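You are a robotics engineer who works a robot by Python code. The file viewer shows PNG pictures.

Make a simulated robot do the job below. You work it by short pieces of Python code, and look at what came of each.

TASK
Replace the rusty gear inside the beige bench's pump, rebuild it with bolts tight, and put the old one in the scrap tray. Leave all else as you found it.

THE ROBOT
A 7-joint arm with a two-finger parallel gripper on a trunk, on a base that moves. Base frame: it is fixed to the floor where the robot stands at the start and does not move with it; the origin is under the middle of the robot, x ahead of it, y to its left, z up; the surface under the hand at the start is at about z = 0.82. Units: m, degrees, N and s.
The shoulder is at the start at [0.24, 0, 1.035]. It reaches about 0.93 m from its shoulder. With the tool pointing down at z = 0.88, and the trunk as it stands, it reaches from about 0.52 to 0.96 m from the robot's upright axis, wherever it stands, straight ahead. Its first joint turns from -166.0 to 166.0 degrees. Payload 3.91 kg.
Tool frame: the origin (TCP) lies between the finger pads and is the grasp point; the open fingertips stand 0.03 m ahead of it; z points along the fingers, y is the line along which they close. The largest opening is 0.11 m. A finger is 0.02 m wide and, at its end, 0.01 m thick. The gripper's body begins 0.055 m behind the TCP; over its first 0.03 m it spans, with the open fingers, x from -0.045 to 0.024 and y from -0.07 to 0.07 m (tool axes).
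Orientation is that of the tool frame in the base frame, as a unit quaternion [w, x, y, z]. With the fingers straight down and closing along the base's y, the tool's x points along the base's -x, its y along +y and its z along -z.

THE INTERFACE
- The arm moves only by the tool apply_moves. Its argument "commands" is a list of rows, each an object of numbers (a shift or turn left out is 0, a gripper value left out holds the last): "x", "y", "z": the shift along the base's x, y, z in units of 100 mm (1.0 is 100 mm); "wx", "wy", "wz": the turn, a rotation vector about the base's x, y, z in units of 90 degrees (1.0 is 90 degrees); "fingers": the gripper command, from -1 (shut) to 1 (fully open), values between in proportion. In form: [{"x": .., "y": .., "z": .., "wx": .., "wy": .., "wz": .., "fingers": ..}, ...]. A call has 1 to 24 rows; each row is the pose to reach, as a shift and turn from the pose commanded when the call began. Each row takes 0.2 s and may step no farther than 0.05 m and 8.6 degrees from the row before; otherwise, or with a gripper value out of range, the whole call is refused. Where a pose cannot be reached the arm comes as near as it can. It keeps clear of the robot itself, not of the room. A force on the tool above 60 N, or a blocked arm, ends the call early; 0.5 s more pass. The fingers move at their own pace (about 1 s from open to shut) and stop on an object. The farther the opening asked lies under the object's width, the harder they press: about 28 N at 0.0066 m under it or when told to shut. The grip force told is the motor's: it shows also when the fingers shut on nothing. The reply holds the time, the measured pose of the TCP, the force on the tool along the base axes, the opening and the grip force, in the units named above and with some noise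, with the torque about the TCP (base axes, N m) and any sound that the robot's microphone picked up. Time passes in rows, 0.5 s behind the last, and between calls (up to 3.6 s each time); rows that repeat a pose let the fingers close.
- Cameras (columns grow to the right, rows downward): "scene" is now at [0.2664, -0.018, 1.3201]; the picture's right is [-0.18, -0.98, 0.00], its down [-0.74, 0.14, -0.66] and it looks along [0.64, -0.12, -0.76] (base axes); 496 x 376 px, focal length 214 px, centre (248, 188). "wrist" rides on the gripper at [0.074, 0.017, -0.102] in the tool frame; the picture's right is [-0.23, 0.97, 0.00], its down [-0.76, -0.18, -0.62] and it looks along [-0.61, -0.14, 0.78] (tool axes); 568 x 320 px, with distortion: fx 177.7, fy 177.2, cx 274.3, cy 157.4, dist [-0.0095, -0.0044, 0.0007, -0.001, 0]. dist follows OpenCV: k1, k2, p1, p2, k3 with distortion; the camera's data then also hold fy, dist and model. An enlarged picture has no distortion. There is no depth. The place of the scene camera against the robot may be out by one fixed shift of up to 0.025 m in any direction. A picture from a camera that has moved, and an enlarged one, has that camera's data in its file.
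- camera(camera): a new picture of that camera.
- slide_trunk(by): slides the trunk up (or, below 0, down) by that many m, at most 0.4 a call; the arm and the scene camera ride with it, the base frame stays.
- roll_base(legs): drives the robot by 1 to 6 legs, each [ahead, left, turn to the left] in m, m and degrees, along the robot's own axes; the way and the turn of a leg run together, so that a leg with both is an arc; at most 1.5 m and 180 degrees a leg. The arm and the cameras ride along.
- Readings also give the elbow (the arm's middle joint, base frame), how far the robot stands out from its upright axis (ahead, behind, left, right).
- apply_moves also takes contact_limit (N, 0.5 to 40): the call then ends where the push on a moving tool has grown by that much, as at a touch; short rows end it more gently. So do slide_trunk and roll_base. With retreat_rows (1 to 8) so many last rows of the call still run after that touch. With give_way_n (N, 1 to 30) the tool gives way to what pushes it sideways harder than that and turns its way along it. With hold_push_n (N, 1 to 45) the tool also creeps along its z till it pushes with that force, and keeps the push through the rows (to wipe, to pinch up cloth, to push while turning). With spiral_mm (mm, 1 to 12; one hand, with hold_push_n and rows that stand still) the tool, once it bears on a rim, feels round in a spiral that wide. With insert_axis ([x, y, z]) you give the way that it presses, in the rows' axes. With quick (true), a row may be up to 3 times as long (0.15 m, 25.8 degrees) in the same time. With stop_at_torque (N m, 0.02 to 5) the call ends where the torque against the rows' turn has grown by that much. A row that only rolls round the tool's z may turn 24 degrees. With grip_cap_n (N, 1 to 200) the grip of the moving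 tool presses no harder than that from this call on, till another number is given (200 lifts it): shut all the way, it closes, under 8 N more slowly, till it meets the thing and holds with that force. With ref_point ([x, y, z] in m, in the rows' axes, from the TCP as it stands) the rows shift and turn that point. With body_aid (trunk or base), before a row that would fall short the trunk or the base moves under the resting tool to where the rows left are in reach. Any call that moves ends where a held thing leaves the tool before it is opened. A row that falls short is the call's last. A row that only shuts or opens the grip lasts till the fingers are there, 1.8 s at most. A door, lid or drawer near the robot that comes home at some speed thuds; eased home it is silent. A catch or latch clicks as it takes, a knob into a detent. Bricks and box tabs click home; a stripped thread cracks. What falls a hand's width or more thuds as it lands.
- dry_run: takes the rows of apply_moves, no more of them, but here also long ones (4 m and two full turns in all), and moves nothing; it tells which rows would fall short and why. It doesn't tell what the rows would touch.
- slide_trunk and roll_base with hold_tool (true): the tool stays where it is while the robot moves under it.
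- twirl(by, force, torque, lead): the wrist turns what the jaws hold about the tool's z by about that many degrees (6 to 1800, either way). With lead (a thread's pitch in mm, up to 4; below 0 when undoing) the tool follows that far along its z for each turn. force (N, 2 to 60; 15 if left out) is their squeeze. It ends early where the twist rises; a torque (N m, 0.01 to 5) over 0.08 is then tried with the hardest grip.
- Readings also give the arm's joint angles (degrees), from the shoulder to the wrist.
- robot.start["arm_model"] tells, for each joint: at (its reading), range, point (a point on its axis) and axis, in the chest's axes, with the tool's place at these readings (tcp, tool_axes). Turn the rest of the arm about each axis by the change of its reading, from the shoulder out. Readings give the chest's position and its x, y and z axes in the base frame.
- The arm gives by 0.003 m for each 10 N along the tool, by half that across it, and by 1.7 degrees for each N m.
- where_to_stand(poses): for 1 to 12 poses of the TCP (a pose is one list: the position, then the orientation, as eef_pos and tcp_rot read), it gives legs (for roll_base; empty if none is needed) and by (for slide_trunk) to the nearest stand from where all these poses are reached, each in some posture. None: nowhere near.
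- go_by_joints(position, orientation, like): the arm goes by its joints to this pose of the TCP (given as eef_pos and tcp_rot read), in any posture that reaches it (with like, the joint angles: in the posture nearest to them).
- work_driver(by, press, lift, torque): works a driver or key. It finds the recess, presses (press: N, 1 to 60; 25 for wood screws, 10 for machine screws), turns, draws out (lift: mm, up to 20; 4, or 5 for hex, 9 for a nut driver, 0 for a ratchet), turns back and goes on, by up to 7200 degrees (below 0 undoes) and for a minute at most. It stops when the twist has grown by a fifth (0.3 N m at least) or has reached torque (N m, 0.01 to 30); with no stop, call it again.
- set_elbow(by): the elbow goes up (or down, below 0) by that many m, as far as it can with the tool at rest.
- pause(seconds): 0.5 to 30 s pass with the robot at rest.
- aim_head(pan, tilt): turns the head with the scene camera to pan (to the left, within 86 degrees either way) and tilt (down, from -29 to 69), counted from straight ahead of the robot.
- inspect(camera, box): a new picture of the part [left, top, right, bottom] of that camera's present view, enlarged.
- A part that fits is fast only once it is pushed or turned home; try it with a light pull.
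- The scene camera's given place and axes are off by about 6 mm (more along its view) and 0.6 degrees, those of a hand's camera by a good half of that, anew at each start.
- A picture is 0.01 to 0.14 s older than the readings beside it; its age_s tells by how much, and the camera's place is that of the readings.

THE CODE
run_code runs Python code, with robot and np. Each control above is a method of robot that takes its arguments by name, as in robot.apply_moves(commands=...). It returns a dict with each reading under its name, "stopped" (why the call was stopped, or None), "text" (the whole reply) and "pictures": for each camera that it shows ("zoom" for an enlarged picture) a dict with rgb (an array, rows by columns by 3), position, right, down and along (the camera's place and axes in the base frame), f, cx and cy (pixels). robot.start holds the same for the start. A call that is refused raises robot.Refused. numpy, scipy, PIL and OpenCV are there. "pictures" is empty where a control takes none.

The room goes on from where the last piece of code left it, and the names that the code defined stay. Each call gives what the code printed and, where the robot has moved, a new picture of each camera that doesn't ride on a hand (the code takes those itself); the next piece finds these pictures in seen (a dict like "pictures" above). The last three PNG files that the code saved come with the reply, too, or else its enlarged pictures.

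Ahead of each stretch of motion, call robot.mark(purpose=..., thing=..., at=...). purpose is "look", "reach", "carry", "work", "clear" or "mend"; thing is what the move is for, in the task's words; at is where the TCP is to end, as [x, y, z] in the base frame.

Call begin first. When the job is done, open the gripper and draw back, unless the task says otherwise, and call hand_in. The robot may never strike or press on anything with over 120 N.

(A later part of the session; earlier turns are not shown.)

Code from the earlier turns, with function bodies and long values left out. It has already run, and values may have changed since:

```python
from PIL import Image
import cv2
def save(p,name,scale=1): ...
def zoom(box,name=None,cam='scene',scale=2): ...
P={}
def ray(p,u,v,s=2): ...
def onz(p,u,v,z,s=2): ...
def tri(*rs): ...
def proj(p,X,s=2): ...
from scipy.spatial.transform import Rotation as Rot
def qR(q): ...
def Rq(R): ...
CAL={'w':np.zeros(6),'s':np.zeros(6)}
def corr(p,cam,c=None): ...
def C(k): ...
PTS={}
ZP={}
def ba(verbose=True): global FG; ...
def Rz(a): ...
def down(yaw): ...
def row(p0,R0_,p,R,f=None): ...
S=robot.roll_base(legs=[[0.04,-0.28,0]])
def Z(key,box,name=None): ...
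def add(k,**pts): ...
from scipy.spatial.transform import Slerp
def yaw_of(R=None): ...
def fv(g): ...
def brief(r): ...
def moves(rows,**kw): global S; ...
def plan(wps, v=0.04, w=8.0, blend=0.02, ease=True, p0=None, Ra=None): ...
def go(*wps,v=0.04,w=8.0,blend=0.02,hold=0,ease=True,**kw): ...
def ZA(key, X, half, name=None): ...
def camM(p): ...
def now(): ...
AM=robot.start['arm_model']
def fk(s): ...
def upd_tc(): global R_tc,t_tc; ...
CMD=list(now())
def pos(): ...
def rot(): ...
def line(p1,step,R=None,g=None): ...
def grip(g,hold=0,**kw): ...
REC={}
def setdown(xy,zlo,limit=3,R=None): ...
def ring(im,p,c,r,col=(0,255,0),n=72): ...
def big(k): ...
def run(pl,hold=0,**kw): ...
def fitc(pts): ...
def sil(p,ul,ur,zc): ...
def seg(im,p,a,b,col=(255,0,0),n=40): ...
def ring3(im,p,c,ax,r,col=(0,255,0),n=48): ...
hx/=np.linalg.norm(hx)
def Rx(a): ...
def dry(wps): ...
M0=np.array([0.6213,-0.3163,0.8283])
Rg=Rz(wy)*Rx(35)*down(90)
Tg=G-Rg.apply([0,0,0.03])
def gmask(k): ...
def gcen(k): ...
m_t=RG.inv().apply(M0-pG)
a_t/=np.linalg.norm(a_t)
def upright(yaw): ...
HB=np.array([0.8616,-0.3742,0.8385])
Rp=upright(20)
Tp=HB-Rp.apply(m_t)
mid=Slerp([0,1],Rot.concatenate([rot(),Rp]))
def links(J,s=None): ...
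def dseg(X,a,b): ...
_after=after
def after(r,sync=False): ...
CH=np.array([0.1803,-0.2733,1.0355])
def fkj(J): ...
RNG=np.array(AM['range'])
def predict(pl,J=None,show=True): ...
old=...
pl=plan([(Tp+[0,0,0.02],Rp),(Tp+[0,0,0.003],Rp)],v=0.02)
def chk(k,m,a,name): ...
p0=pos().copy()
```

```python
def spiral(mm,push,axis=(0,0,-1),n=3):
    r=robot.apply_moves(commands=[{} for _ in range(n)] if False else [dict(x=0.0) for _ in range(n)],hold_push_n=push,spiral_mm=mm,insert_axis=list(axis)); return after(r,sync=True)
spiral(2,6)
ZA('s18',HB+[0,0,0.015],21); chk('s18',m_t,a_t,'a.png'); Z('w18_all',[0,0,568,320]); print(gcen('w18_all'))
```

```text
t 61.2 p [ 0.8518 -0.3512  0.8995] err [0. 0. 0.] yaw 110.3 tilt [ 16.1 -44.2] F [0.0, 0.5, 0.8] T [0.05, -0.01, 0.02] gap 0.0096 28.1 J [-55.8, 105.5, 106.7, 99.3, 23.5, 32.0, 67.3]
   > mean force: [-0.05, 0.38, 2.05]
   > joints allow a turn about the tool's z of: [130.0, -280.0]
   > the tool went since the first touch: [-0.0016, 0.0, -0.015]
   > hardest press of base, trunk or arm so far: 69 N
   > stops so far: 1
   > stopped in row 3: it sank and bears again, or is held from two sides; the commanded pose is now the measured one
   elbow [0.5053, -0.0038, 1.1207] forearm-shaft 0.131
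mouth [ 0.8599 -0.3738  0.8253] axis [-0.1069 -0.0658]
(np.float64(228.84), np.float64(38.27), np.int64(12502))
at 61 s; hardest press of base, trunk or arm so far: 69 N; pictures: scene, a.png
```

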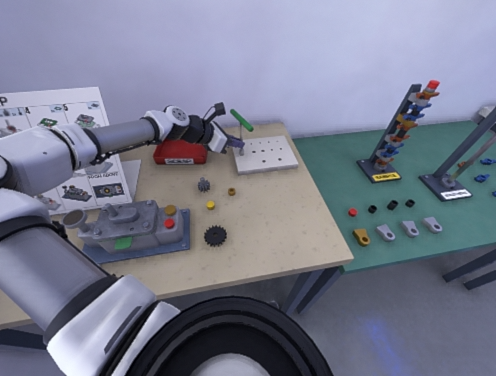

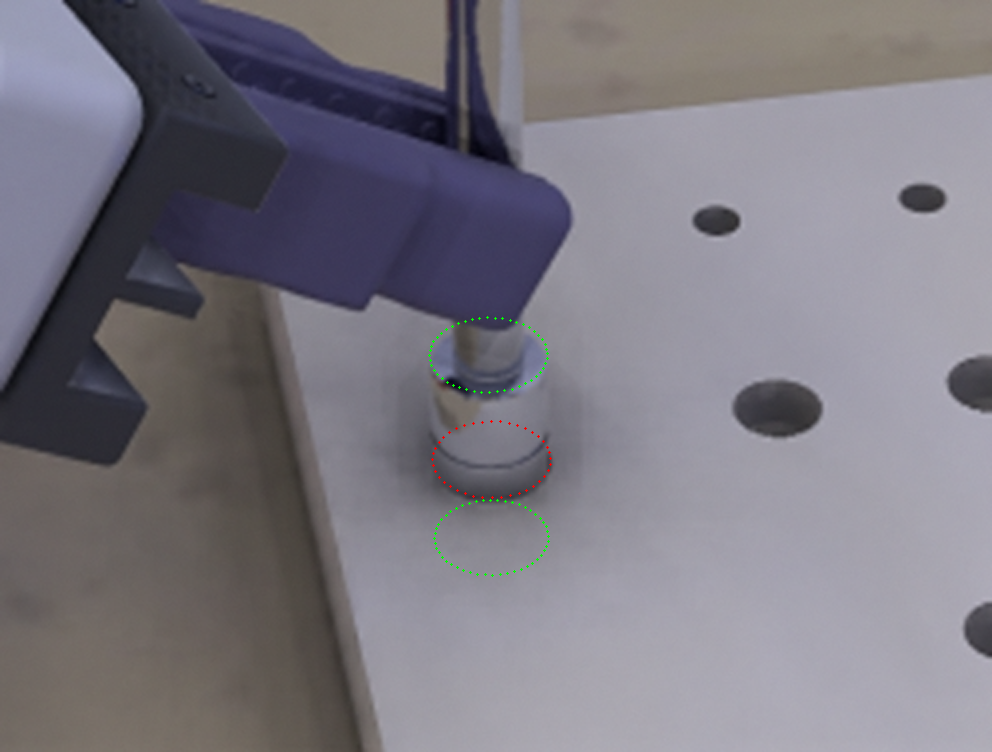

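```python
REC['wr_side']=(pos().copy(),rot())
pS,RS=now(); back=-RS.apply([0,0,1]); back[2]=0; back/=np.linalg.norm(back)
robot.mark(purpose='clear',thing='T-wrench standing in the rack',at=list(pS+back*0.04+[0,0,0.115]))
grip(0.04)
go((pos()+back*0.04+[0,0,0.015],),v=0.025)
c0=np.array(S['chest position']); r=robot.slide_trunk(by=0.1); CMD[0]=CMD[0]+[0,0,0.1]; after(r); CH=CH+[0,0,0.1]; print(r['chest position'],r['trunk travel left (down, up)'])
HC=np.array([0.8605,-0.3740,0.967])
ZA('s19',HC-[0,0,0.04],60,'a.png'); Z('w19_all',[0,0,568,320],'b.png')
for yw in(20,200):
    pl=plan([(HC+[-0.01,0.02,0.085],down(yw)),(HC+[0,0,0.055],down(yw))]); predict(pl); print(len(pl))
```

```text
t 62.0 p [ 0.8519 -0.3511  0.8996] err [0.  0.1 0.1] yaw 110.3 tilt [ 16.2 -44.2] F [-0.5, -0.3, 0.2] T [0.02, -0.02, -0.01] gap 0.0405 0.1 J [-55.8, 105.5, 106.7, 99.3, 23.5, 32.0, 67.4]
   > mean force: [-0.11, 0.12, 0.32]
   > joints allow a turn about the tool's z of: [130.0, -280.0]
   > hardest press of base, trunk or arm so far: 69 N
   > stops so far: 1
   elbow [0.5053, -0.0038, 1.1207] forearm-shaft 0.131
t 63.3 p [ 0.8398 -0.3141  0.9146] err [ 1.7 -0.5  0.1] yaw 110.0 tilt [ 16.3 -44.2] F [-1.2, 0.7, 0.4] T [0.01, 0.03, 0.0] gap 0.0405 0.0 J [-61.5, 105.8, 104.5, 100.6, 23.4, 36.0, 68.8]
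   > joints allow a turn about the tool's z of: [130.0, -270.0]
   > hardest press of base, trunk or arm so far: 69 N
   > stops so far: 1
   elbow [0.475, 0.0175, 1.1259] forearm-shaft 0.129
t 65.1 p [ 0.8381 -0.3126  1.0145] err [-0.   0.9 -0. ] yaw 110.3 tilt [ 16.2 -44.3] F [0.0, 0.2, -0.1] T [0.0, -0.01, 0.03] gap 0.0405 0.1 J [-61.3, 105.9, 104.9, 100.5, 22.8, 35.8, 69.4]
   > hardest press of base, trunk or arm so far: 69 N
   > stops so far: 1
   elbow [0.4739, 0.019, 1.2281] forearm-shaft 0.225
[0.1802, -0.2741, 1.1384] [-0.652, 0.031]
pred J [-28. 118. 111.  80.  58.  77. 117.] min shaft 0.233 sheet 0.140 elbow z 1.231
16
pred J [-26. 121. 115.  80.  54.  74. -62.] min shaft 0.237 sheet 0.149 elbow z 1.245
16
at 65 s; hardest press of base, trunk or arm so far: 69 N; pictures: scene, a.png, b.png
```

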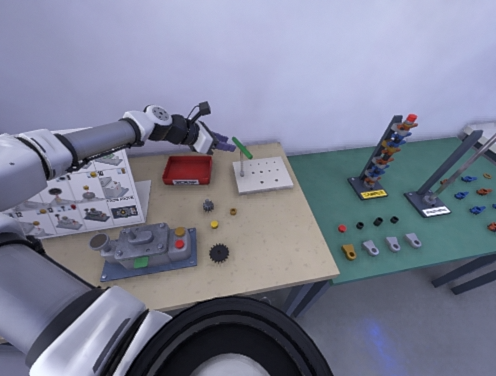

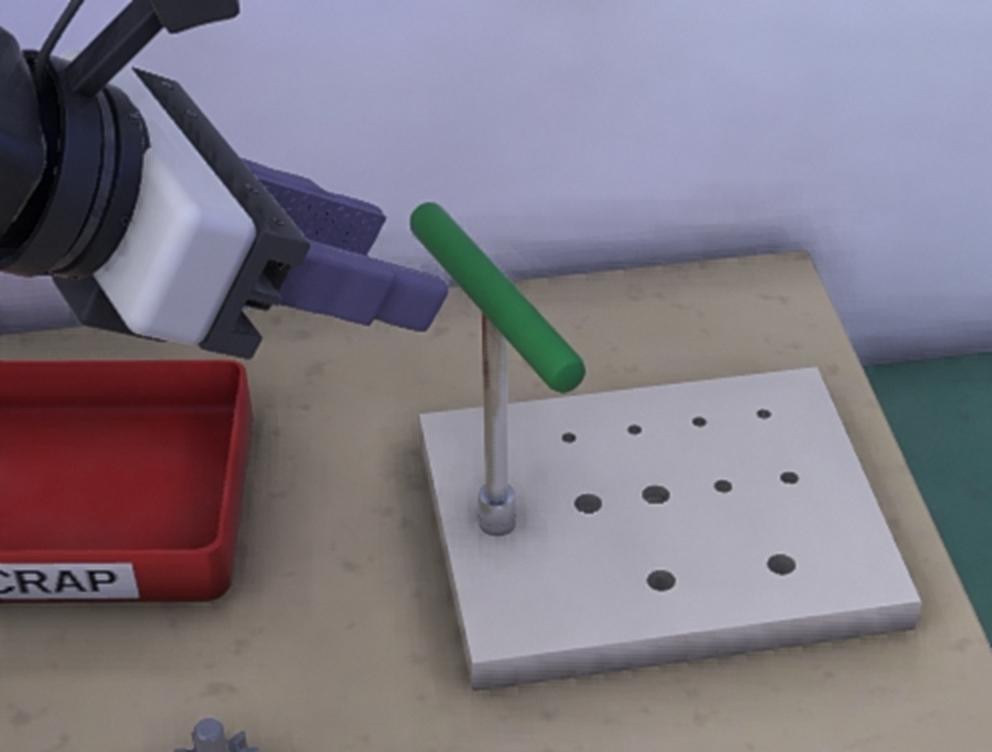

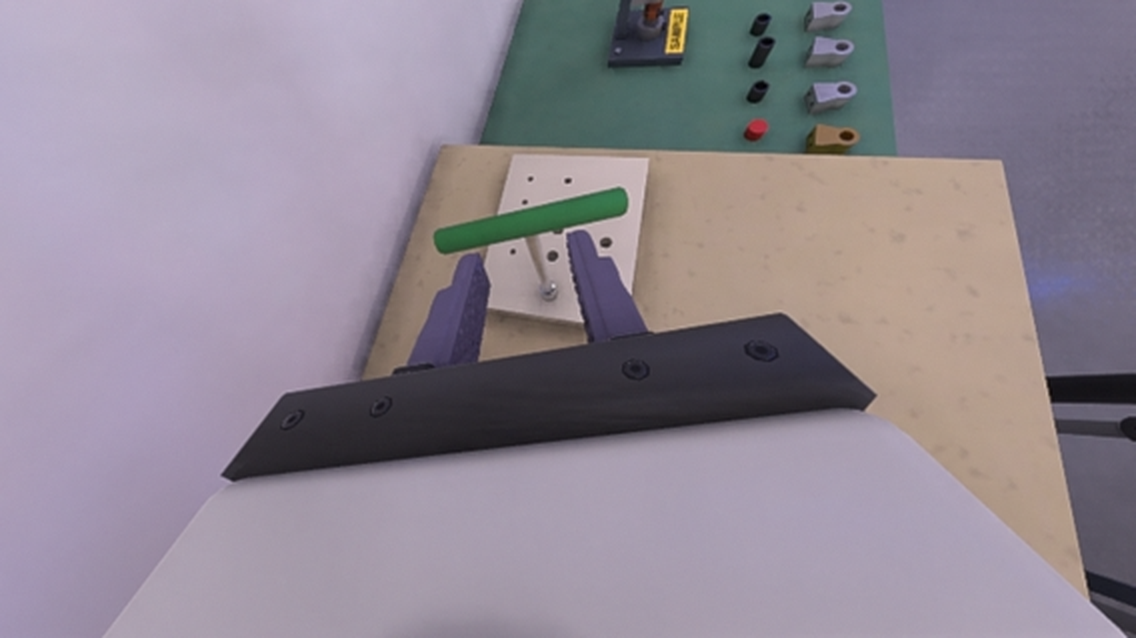

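```python
CH=np.array([0.1803,-0.2735,1.137])
ZA('w19',HC,62); ZA('s19b',HC,30)
robot.mark(purpose='reach',thing='T-wrench handle, from behind',at=list(HC))
go((HC+[-0.012,0.03,0.08],Slerp([0,1],Rot.concatenate([rot(),down(20)]))(0.75),0.036),(HC+[0,0,0.05],down(20)),blend=0.03)
Z('w20',[160,20,400,200]); ZA('s20',HC,30)
hd=np.array([np.cos(np.radians(20)),np.sin(np.radians(20)),0])
def wr_over(k,HC,hd,name,up=(0,0,1)):
    im=big(k); p=C(k); up=np.array(up); seg(im,p,HC,HC-up*0.1435)
    for s_ in(-.058,0,.058): ring3(im,p,HC+hd*s_,hd,0.008,(255,255,0))
    ring3(im,p,HC-up*0.11,up,0.0083); ring3(im,p,HC-up*0.1435,up,0.0083); Image.fromarray(im).save(name)
wr_over('w19',HC,hd,'a.png'); wr_over('s19b',HC,hd,'b.png'); wr_over('w20',HC,hd,'c.png')
```

```text
t 68.4 p [ 0.861  -0.3724  1.0173] err [0.5 1.6 0.3] yaw 19.8 tilt [-0.1  0.2] F [0.2, -0.4, 0.2] T [-0.01, 0.01, 0.01] gap 0.0354 0.1 J [-30.0, 110.1, 101.4, 80.7, 68.2, 82.8, 113.0]
   > joints allow a turn about the tool's z of: [60.0, -290.0]
   > hardest press of base, trunk or arm so far: 69 N
   > stops so far: 1
   elbow [0.5895, -0.1321, 1.2574] forearm-shaft 0.310
at 68 s; hardest press of base, trunk or arm so far: 69 N; pictures: scene, a.png, b.png, c.png
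```

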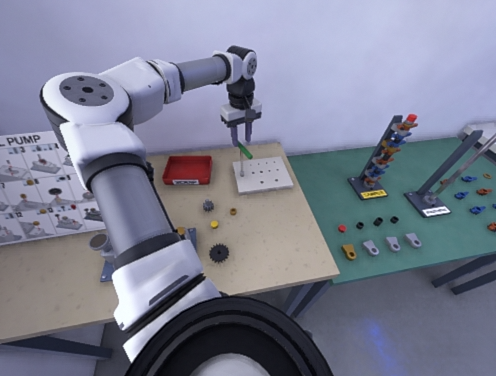

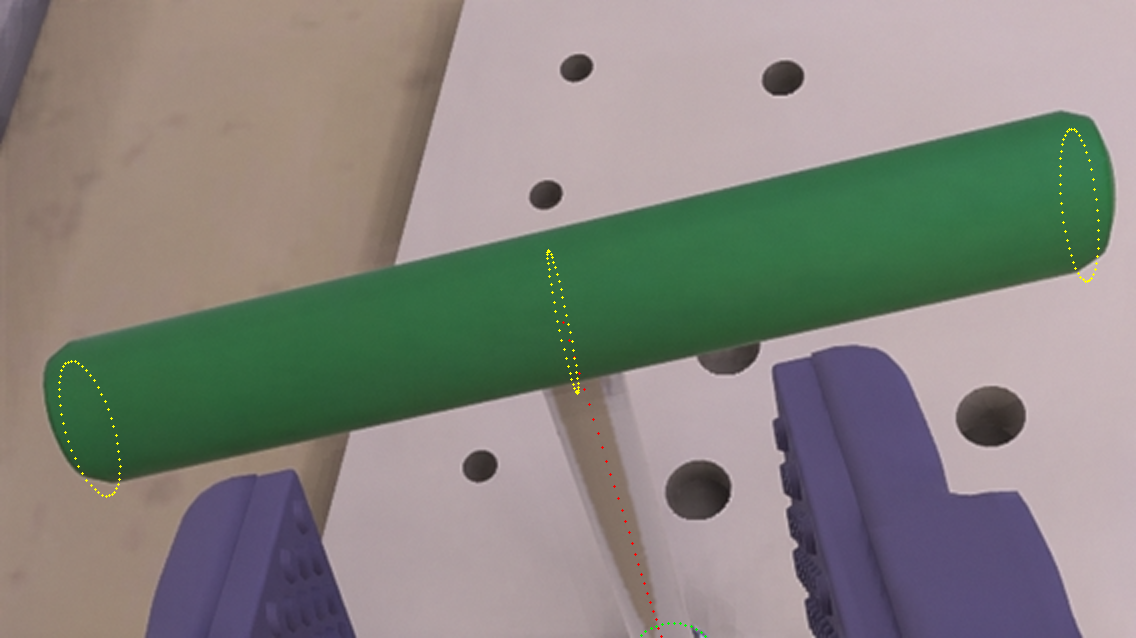

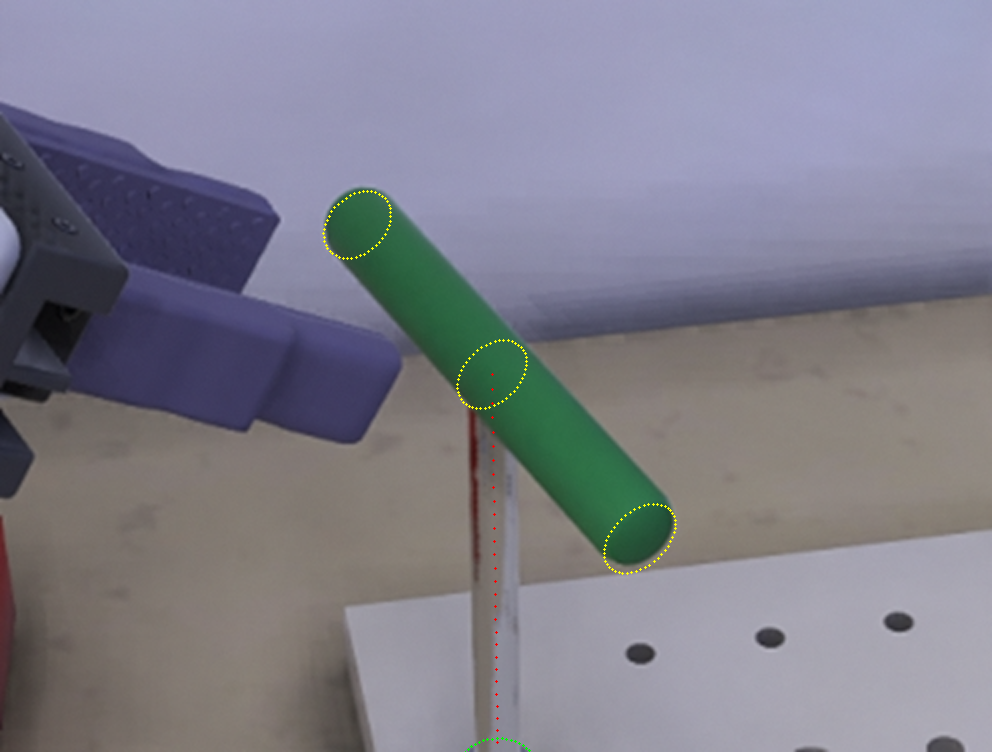

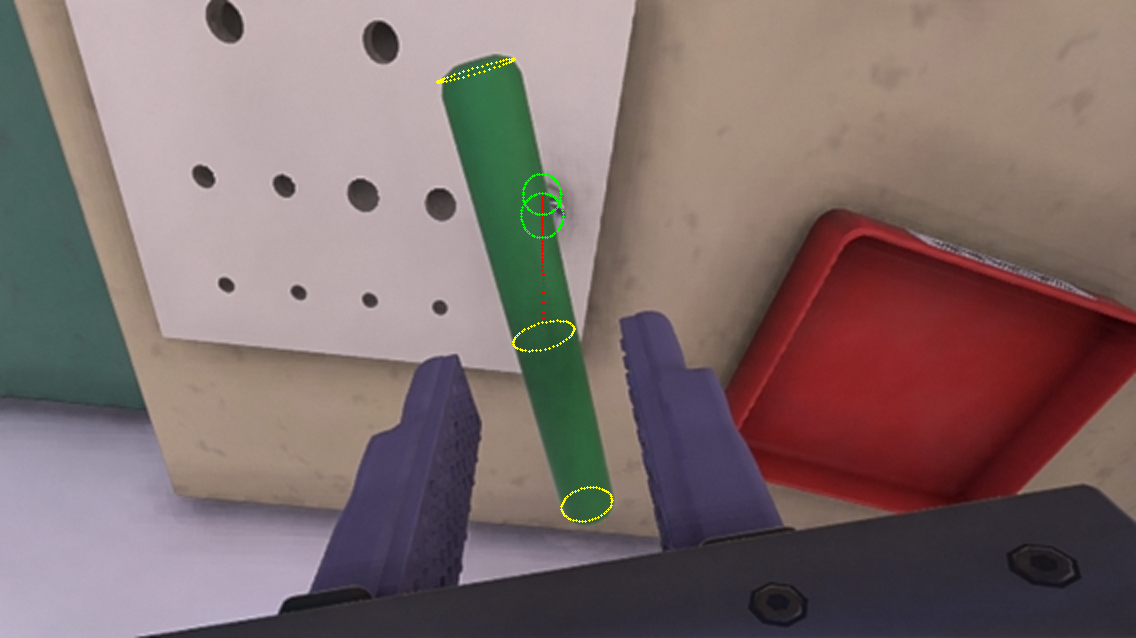

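```python
g=np.array([0.8606,-0.3748,0.9685])
go((g,down(20)),v=0.02)
grip(0,hold=1)
REC['wr_top']=(pos().copy(),rot(),now())
Z('w21_all',[0,0,568,320],'a.png')
robot.mark(purpose='carry',thing='T-wrench to the near right cover bolt',at=[0.5806,-0.1196,1.062])
run(line(g+[0,0,0.025],0.005),contact_limit=10)
ZA('s21',HC-[0,0,0.04],50,'b.png')
add('w19',h4=(576,68),h3=(546,195),h1=(480,466),d2=(783,78),m1=(698,490),n1=(991,416))
B={k:PTS['b'+k] for k in('NR','FR','FL','NL')}; print(B)
```

```text
t 69.6 p [ 0.8618 -0.3741  0.9686] err [1.2 0.7 0.1] yaw 20.0 tilt [-0.1  0.1] F [-0.4, -0.6, 0.4] T [-0.03, 0.01, 0.02] gap 0.0354 0.0 J [-29.4, 106.5, 104.2, 81.7, 71.4, 79.1, 111.8]
   > joints allow a turn about the tool's z of: [60.0, -290.0]
   > hardest press of base, trunk or arm so far: 69 N
   > stops so far: 1
   elbow [0.6001, -0.132, 1.2339] forearm-shaft 0.288
t 70.8 p [ 0.8619 -0.3739  0.9687] err [1.3 0.9 0.2] yaw 20.0 tilt [-0.1  0.1] F [0.6, -0.6, -0.2] T [0.0, 0.02, 0.02] gap 0.0158 27.3 J [-29.5, 106.5, 104.2, 81.7, 71.4, 79.1, 111.8]
   > mean force: [-0.11, 0.3, 0.15]
   > joints allow a turn about the tool's z of: [60.0, -290.0]
   > hardest press of base, trunk or arm so far: 69 N
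   > stops so far: 1
   elbow [0.6001, -0.132, 1.2339] forearm-shaft 0.287
t 72.2 p [ 0.8618 -0.374   0.9933] err [ 1.2  0.8 -0.2] yaw 19.9 tilt [-0.1  0.2] F [0.2, 0.5, -1.1] T [0.02, 0.02, 0.01] gap 0.0158 28.0 J [-29.6, 108.2, 102.6, 81.1, 69.9, 81.2, 112.3]
   > joints allow a turn about the tool's z of: [60.0, -290.0]
   > hardest press of base, trunk or arm so far: 69 N
   > stops so far: 1
   elbow [0.5953, -0.1333, 1.2447] forearm-shaft 0.299
{'NR': array([ 0.5807, -0.1196,  0.9108]), 'FR': array([ 0.6424, -0.1198,  0.9109]), 'FL': array([ 0.6435, -0.0216,  0.9092]), 'NL': array([ 0.5804, -0.0215,  0.9111])}
at 72 s; hardest press of base, trunk or arm so far: 69 N; pictures: scene, a.png, b.png
```

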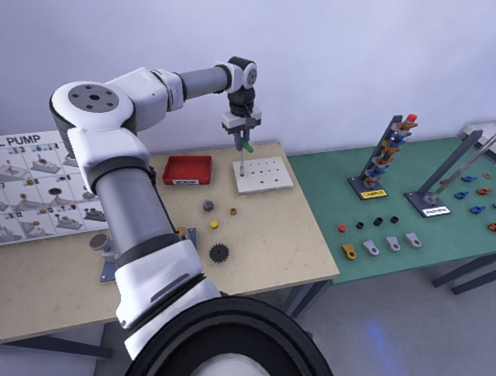

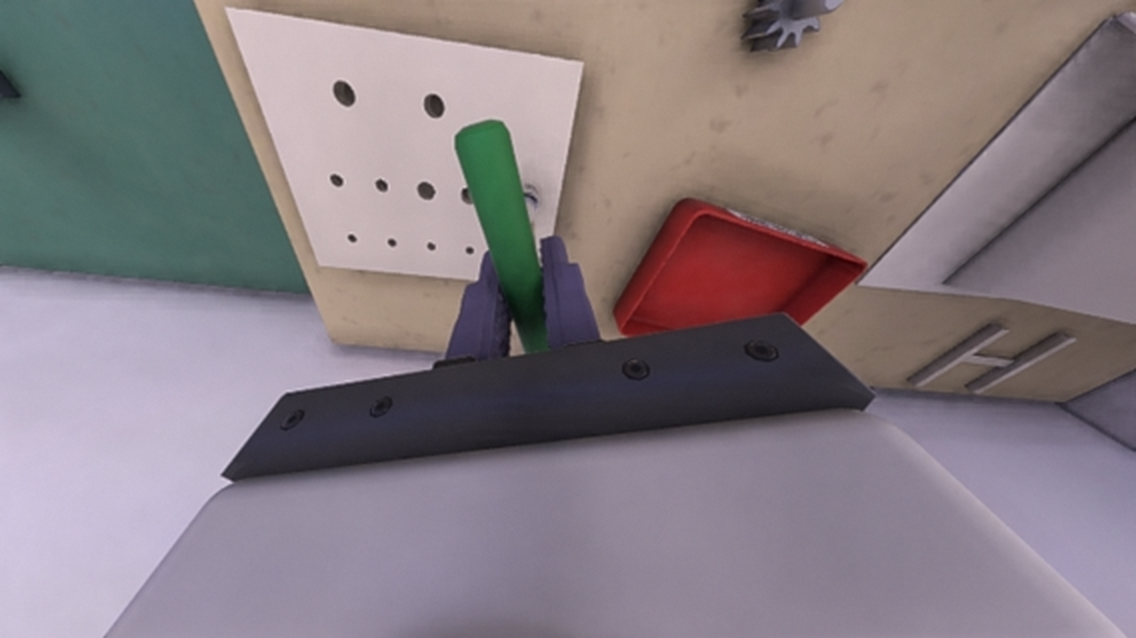

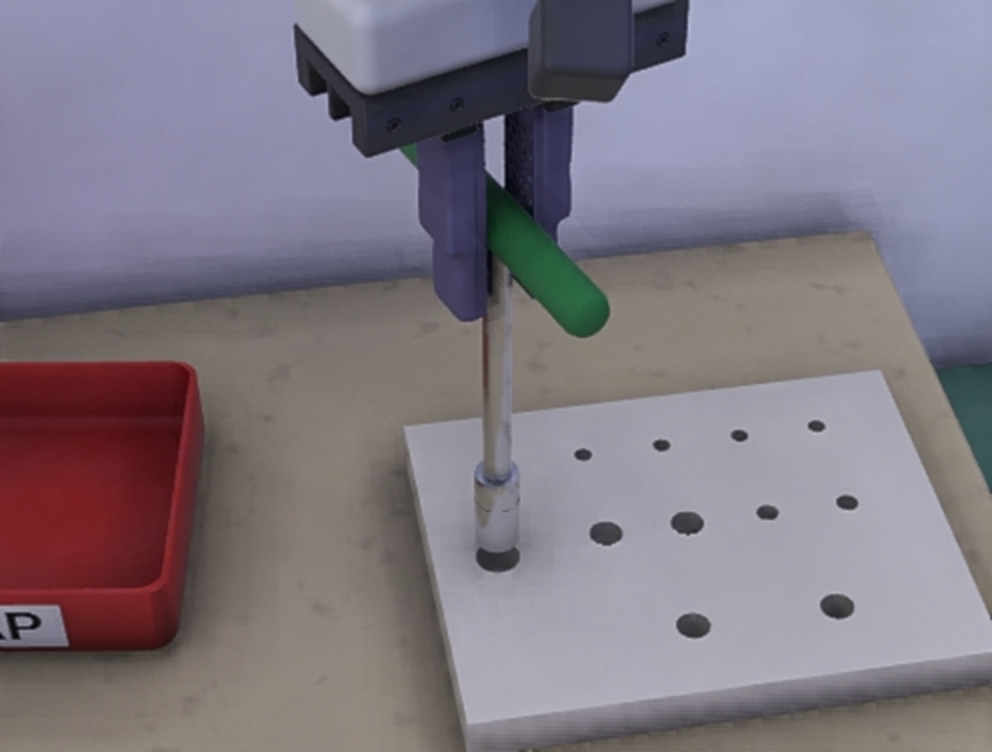

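```python
LW=0.1445
b=B['NR']; T=np.array([b[0],b[1],0.9115+0.007+LW])
pl=plan([([0.84,-0.355,1.04],down(22)),([0.61,-0.15,1.085],down(45)),(T+[0,0,0.015],),(T,)],blend=0.04); predict(pl); run(pl,hold=1)
def tipchk(b,tag,tip=(0,0,LW)):
    p,R=now(); M=p+R.apply(tip); d=R.apply([0,0,1]); print('tip model',M,'rel bolt mm',((M-b)*1e3).round(1))
    for k,h,nm in(('s'+tag,21,'a.png'),('w'+tag,30,'b.png')):
        ZA(k,b+[0,0,0.008],h); im=big(k); c=C(k); ring3(im,c,M,d,0.0083); ring3(im,c,M-d*0.0335,d,0.0083); ring(im,c,b,0.005,(255,0,0),24); Image.fromarray(im).save(nm)
tipchk(b,'22')
```

```text
pred J [-100.  118.   78.  131.   61.   80.  103.] min shaft 0.303 sheet 0.266 elbow z 1.254
t 75.0 p [ 0.5802 -0.1192  1.0644] err [-0.5  0.4  1.4] yaw 44.6 tilt [0.  0.2] F [0.4, -0.3, -1.2] T [-0.01, 0.02, 0.04] gap 0.0158 28.2 J [-96.2, 104.7, 73.0, 131.2, 68.0, 92.7, 97.7]
   > joints allow a turn about the tool's z of: [80.0, -40.0]
   > hardest press of base, trunk or arm so far: 69 N
   > stops so far: 1
   elbow [0.2758, 0.0754, 1.2393] forearm-shaft 0.320
tip model [ 0.5802 -0.1187  0.9199] rel bolt mm [-0.4  0.9  9. ]
at 75 s; hardest press of base, trunk or arm so far: 69 N; pictures: scene, a.png, b.png
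```

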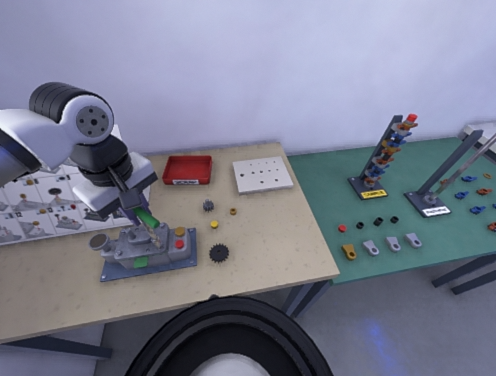

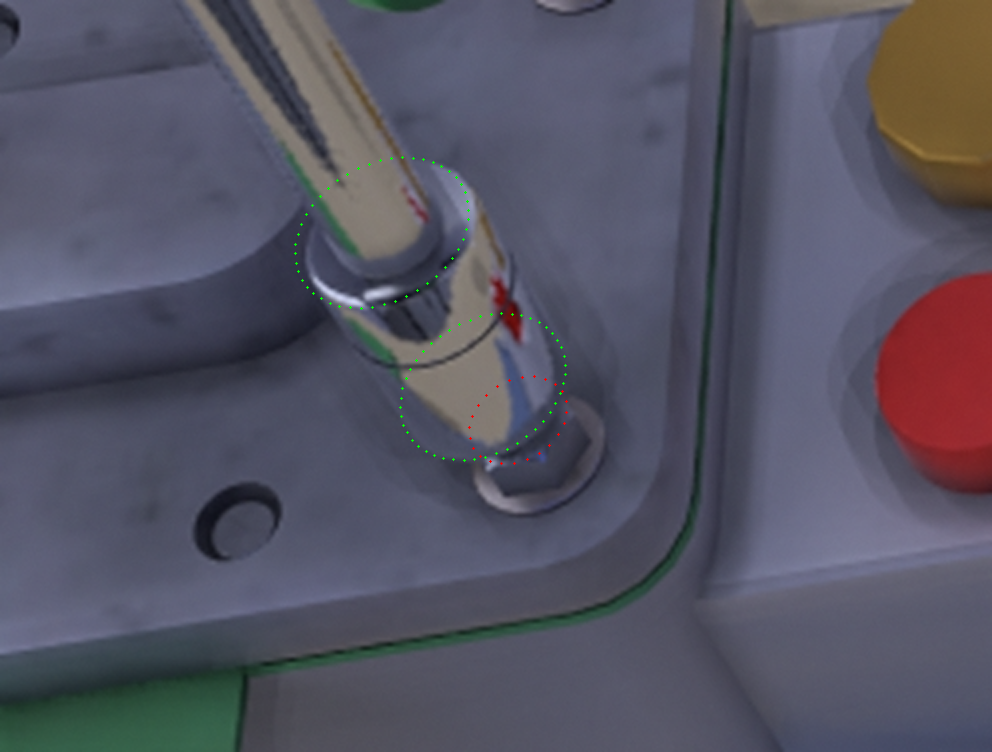

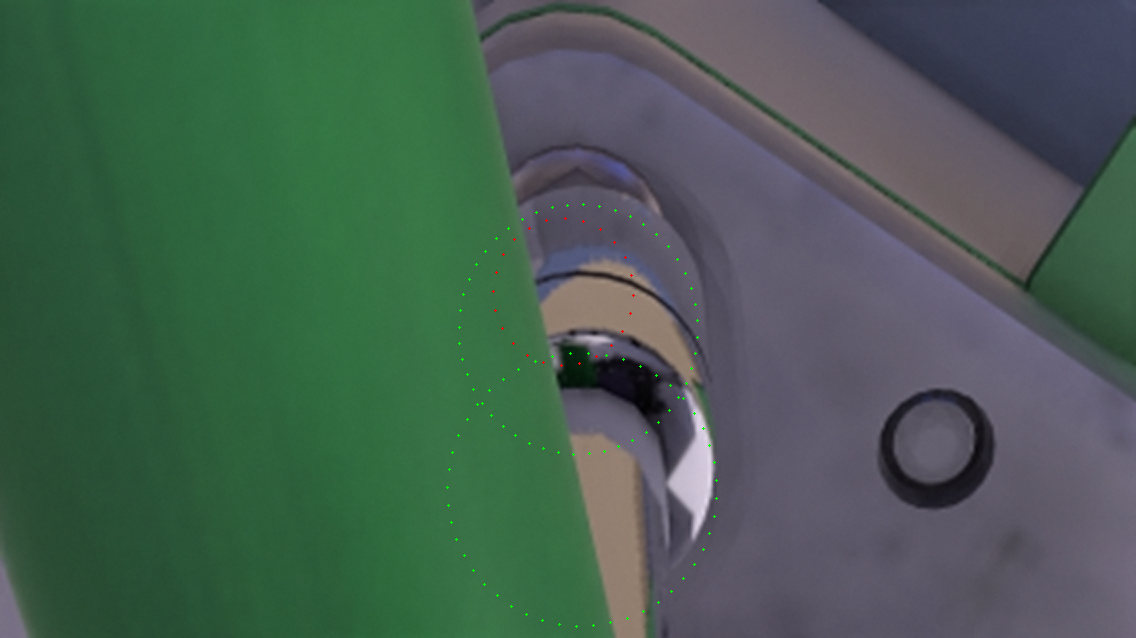

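```python
tip=np.array([0.0012,0,LW])
robot.mark(purpose='work',thing='near right cover bolt: loosen with the T-wrench',at=list(T-[0,0,0.012]))
go((pos()+[0.001,0,-0.002],),v=0.01)
r=robot.work_driver(by=-150,press=10,lift=9,torque=3); after(r,sync=True)
tipchk(b,'23',tip); Z('w23_all',[0,0,568,320],'c.png');
```

```text
t 75.8 p [ 0.5804 -0.1191  1.0614] err [-1.3  0.5  0.4] yaw 44.6 tilt [-0.   0.2] F [0.4, -0.3, -1.2] T [0.01, -0.05, 0.01] gap 0.0158 27.7 J [-96.1, 104.6, 73.3, 131.3, 68.3, 92.5, 97.7]
   > joints allow a turn about the tool's z of: [80.0, -40.0]
   > hardest press of base, trunk or arm so far: 69 N
   > stops so far: 1
   elbow [0.2791, 0.0732, 1.2388] forearm-shaft 0.318
t 138.7 p [ 0.5831 -0.1271  1.0572] err [0. 0. 0.] yaw 160.4 tilt [-2.1 -0.3] F [-0.2, -0.3, -1.3] T [0.03, 0.07, -0.02] gap 0.0158 28.0 J [-95.5, 109.4, 76.2, 130.7, 64.9, 88.9, -17.3]
   > mean force: [0.05, -0.01, 2.3]
   > hardest press of base, trunk or arm so far: 69 N
   > stops so far: 1
   > turned: 0.0
   > stopped: the bit has found no recess
   elbow [0.2819, 0.0633, 1.2652] forearm-shaft 0.314
tip model [ 0.579  -0.1283  0.9127] rel bolt mm [-1.7 -8.7  1.9]
at 139 s; hardest press of base, trunk or arm so far: 69 N; pictures: scene, a.png, b.png, c.png
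```

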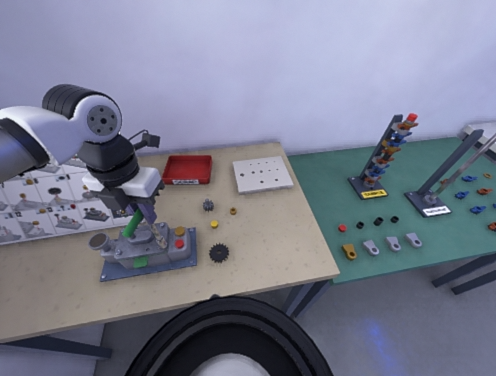

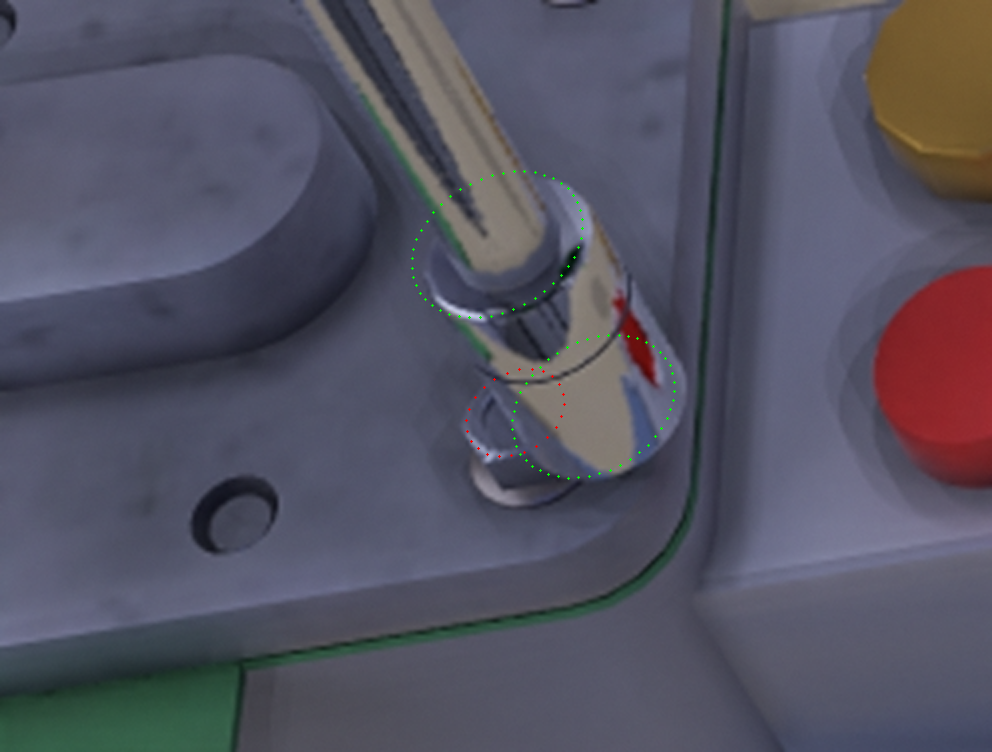

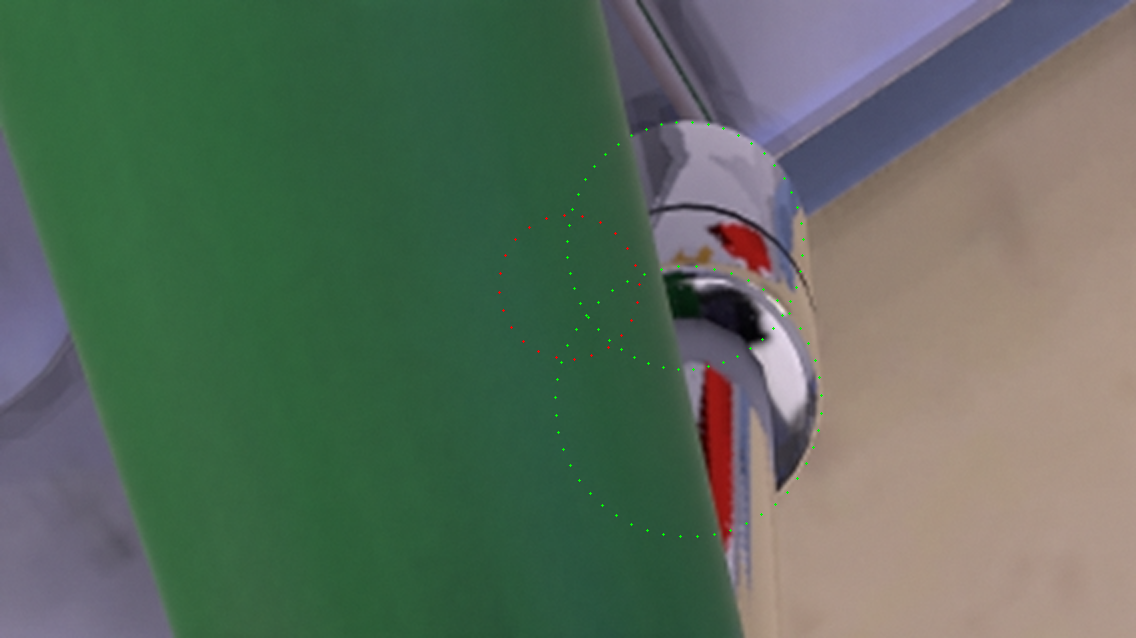

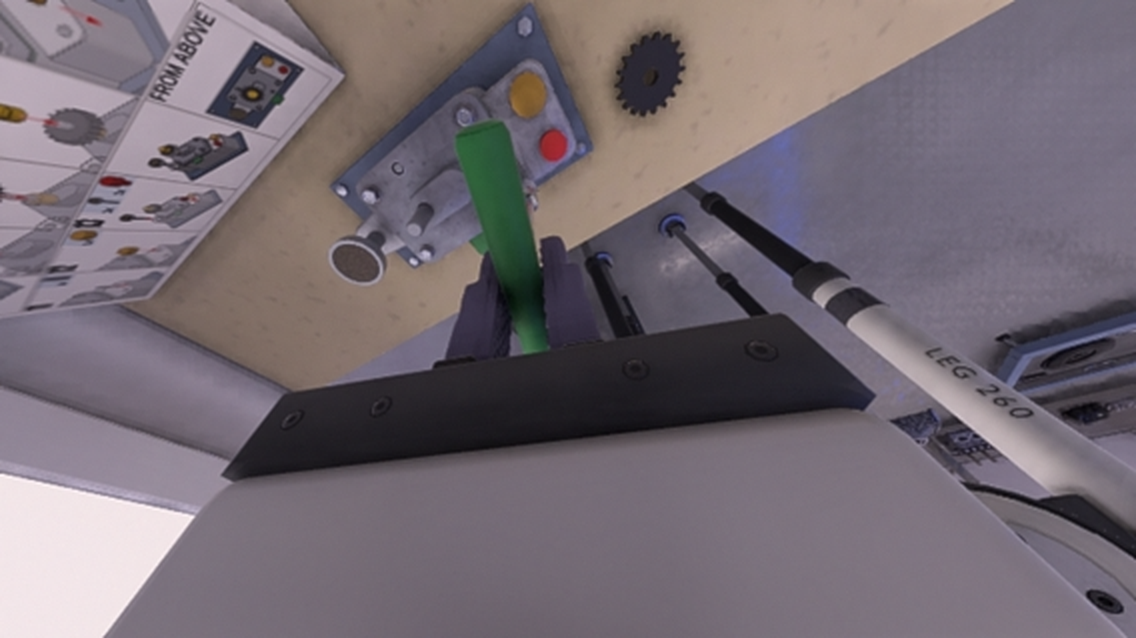

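```python
def ortho(k,c,e1,e2,half,n=400):
    p=C(k); g=np.linspace(-half,half,n); U,V=np.meshgrid(g,-g); X=np.array(c)+U[...,None]*np.array(e1)+V[...,None]*np.array(e2)-p['position']
    z=X@p['along']; mu=(X@p['right'])/z*p['f']+p['cx']-0.5; mv=(X@p['down'])/z*p.get('fy',p['f'])+p['cy']-0.5
    return cv2.remap(np.asarray(P[k]['rgb']).astype('uint8'),mu.astype('float32'),mv.astype('float32'),cv2.INTER_CUBIC)
def norm(im): 
    im=im.astype(float); lo,hi=np.percentile(im,0.5),np.percentile(im,99.5); return (np.clip((im-lo)/(hi-lo),0,1)**0.8*255).astype('uint8')
Image.fromarray(np.hstack([norm(ortho(k,M0,-hx if False else [-1,0.03,0],[0,0,1],0.012)) for k in('s_wr','w_wr')])).save('a.png')
for n in B: ZA('w24'+n,B[n],24)
rows_=[]
for ks in([('w3_pump','NR'),('w3_pump','FR'),('w24FL','FL'),('w7','NL')],[('w_pump','NR'),('w24FR','FR'),('w_pump','FL'),('w24NL','NL')]):
    rows_.append(np.hstack([norm(ortho(k,B[n],[1,0,0],[0,1,0],0.010,300)) for k,n in ks]))
Image.fromarray(np.vstack(rows_)).save('b.png')
```

```text
at 139 s; hardest press of base, trunk or arm so far: 69 N; pictures: a.png, b.png
```

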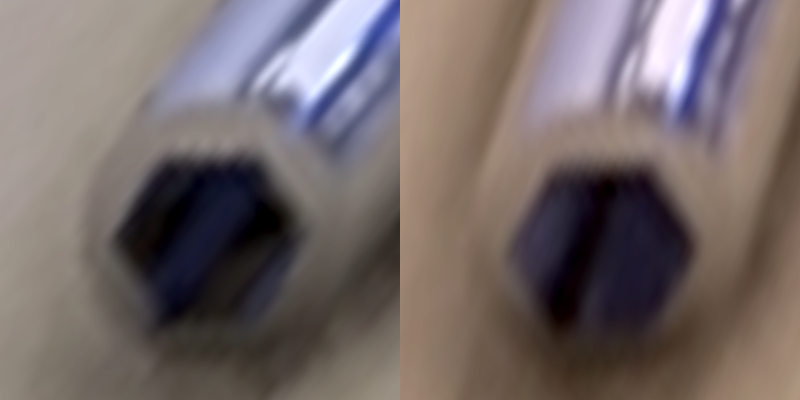

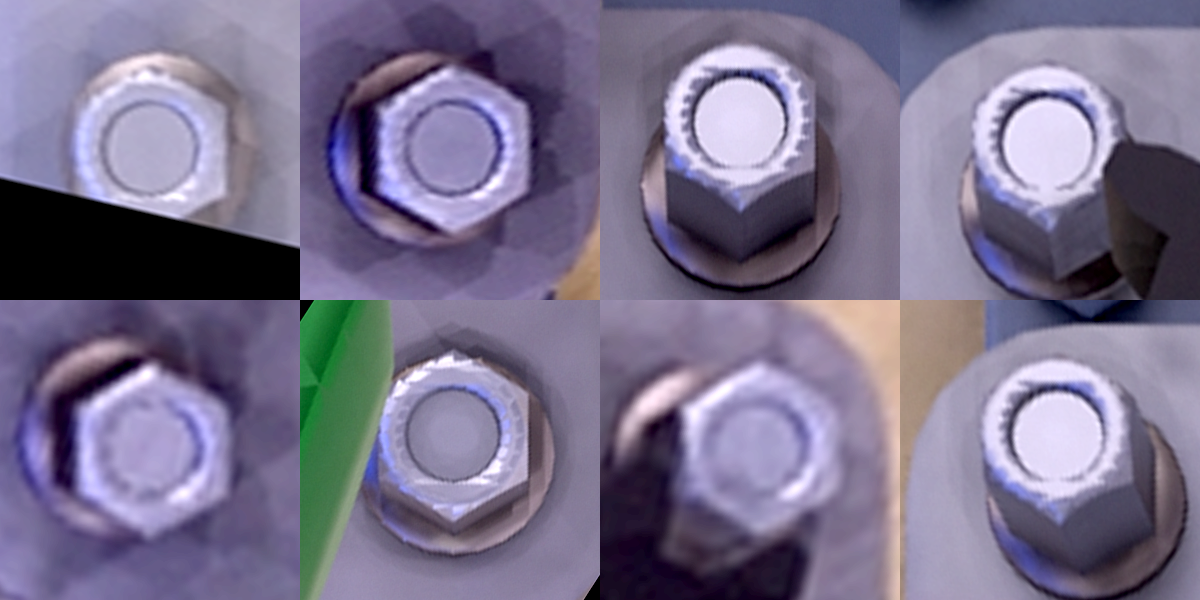

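```python
def inv_ortho(k,c,u,v,half=0.010,n=300):
    X=np.array(c)+[(u/(n-1)*2-1)*half,-(v/(n-1)*2-1)*half,0]; return tuple(proj(C(k),X))
add('w24FL',bFL=inv_ortho('w24FL',B['FL'],139,121)); add('w24FR',bFR=inv_ortho('w24FR',B['FR'],153,133)); add('w24NL',bNL=inv_ortho('w24NL',B['NL'],158,133))
ZP['cap']=(0.960,0.0007)
ba(False); B={k:PTS['b'+k] for k in('NR','FR','FL','NL')}; print(B,PTS['shaft'],PTS['dowelhole'],CAL)
T=np.array([0.5806,-0.1196,1.052])
dry([(T+[0,0,0.012],down(150))]+[(T,down(y)) for y in(150,180,210,240,270)])
dry([(T+[0,0,0.012],down(120)),(T+[0,0,0.012],down(90)),(T+[0,0,0.012],down(60)),(T+[0,0,0.012],down(30))]+[(T,down(y)) for y in(30,60,90,120,150)])
```

```text
{'NR': array([ 0.5806, -0.1193,  0.9123]), 'FR': array([ 0.6423, -0.1193,  0.9123]), 'FL': array([ 0.6427, -0.0212,  0.9122]), 'NL': array([ 0.5805, -0.021 ,  0.9123])} [ 0.6109 -0.0555  0.9572] [ 0.5784 -0.0884  0.9042] {'w': array([-0.0012,  0.0041,  0.0067,  0.0001,  0.0048,  0.0032]), 's': array([-0.0047,  0.0053, -0.0108,  0.0038,  0.0079, -0.0061])}
every row is in reach
every row is in reach
at 139 s; hardest press of base, trunk or arm so far: 69 N; pictures: scene
```

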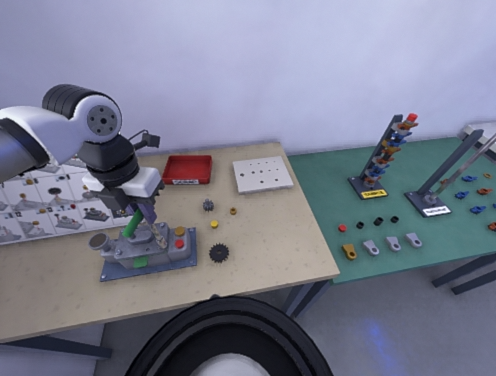

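```python
from scipy.ndimage import map_coordinates, gaussian_filter
def projN(p,X):
    X=X-p['position']; z=X@p['along']; return (X@p['right'])/z*p['f']+p['cx']-0.5,(X@p['down'])/z*p.get('fy',p['f'])+p['cy']-0.5
def fitring(k,c,r,arc=70,mode='dark',rng=0.003,w=0.0004):
    p=C(k); a=np.asarray(P[k]['rgb']).astype(float); g=gaussian_filter(np.log(a.mean(2)+12),0.7); green=(a[...,1]>1.3*a[...,0])&(a[...,1]>1.05*a[...,2]); green=cv2.dilate(green.astype('uint8'),np.ones((7,7)))
    d=p['position']-c; a0=np.arctan2(d[1],d[0]); an=a0+np.radians(np.linspace(-arc,arc,70)); E=np.c_[np.cos(an),np.sin(an),0*an]
    def score(D):
        def I(rr):
            u,v=projN(p,np.array(c)+D[:,None,:]+rr*E[None]); return map_coordinates(g,[v,u],order=1,mode='nearest'),map_coordinates(green,[v,u],order=0,mode='constant',cval=1)
        (i0,m),(i1,_),(i2,_)=I(r),I(r-w),I(r+w)
        s={'dark':np.minimum(i1-i0,i2-i0),'hole':i2-i1,'edge':np.abs(i2-i1),'disc':i1-i2}[mode]
        return (np.clip(s,-0.1,0.25)*(m==0)).mean(1)
    best=np.zeros(3)
    for R_,st in((rng,0.00012),(0.0002,0.00003)):
        gx=np.arange(-R_,R_+1e-9,st); D=best+np.array([[x,y,0] for x in gx for y in gx]); s=score(D); best=D[s.argmax()]
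    return np.array(c)+best,s.max()
ZC=0.9042
def sockrel(b,tag,show=True):
    p,R=now(); d=R.apply([0,0,1]); M=p+R.apply(tip); out={}
    for k,h,nm in(('s'+tag,21,'a.png'),('w'+tag,30,'b.png')):
        ZA(k,b+[0,0,0.006],h); gv,s1=fitring(k,M-d*0.020,0.0083,65); ws,s2=fitring(k,np.array([b[0],b[1],ZC+0.0003]),0.0068,60,rng=0.002)
        rel=(gv+d*0.020-ws)[:2]; out[k[0]]=rel; print(k,'groove-model',((gv-(M-d*0.02))[:2]*1e3).round(1),'%.2f'%s1,'washer-model',((ws-b)[:2]*1e3).round(1),'%.2f'%s2,'REL',(rel*1e3).round(2),'tip z above head %.1f'%((M[2]-b[2])*1e3))
        if show:
            im=big(k); ring(im,C(k),gv,0.0083,n=40); ring(im,C(k),ws,0.0068,(255,0,0),40); Image.fromarray(im).save(nm)
    return out
def tcp_for(b,yaw,h): return np.array([b[0],b[1],b[2]+h])-down(yaw).apply(tip)
b=B['NR']
robot.mark(purpose='mend',thing='set the socket on the near right bolt by sight',at=list(tcp_for(b,150,-0.006)))
go((pos()+[0,0,0.006],),(tcp_for(b,150,0.006),down(150)),(tcp_for(b,150,0.003),),v=0.008,w=4,hold=1)
o=sockrel(b,'25')
```

```text
t 140.5 p [ 0.5783 -0.1183  1.0592] err [-1.2  0.5 -0.6] yaw 150.1 tilt [-0.  -0.2] F [0.0, -0.6, -1.1] T [0.02, -0.03, 0.0] gap 0.0158 27.9 J [-97.4, 107.0, 74.3, 131.5, 66.9, 90.0, -6.6]
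   > joints allow a turn about the tool's z of: [180.0, -30.0]
   > hardest press of base, trunk or arm so far: 69 N
   > stops so far: 1
   elbow [0.2698, 0.0672, 1.2495] forearm-shaft 0.315
s25 groove-model [2.5 0.5] 0.13 washer-model [-0.5  0.1] 0.10 REL [1.64 0.43] tip z above head 2.4
w25 groove-model [-0.9  0.1] 0.16 washer-model [-1.4  0.1] 0.10 REL [-0.79  0.01] tip z above head 2.4
at 141 s; hardest press of base, trunk or arm so far: 69 N; pictures: scene, a.png, b.png
```

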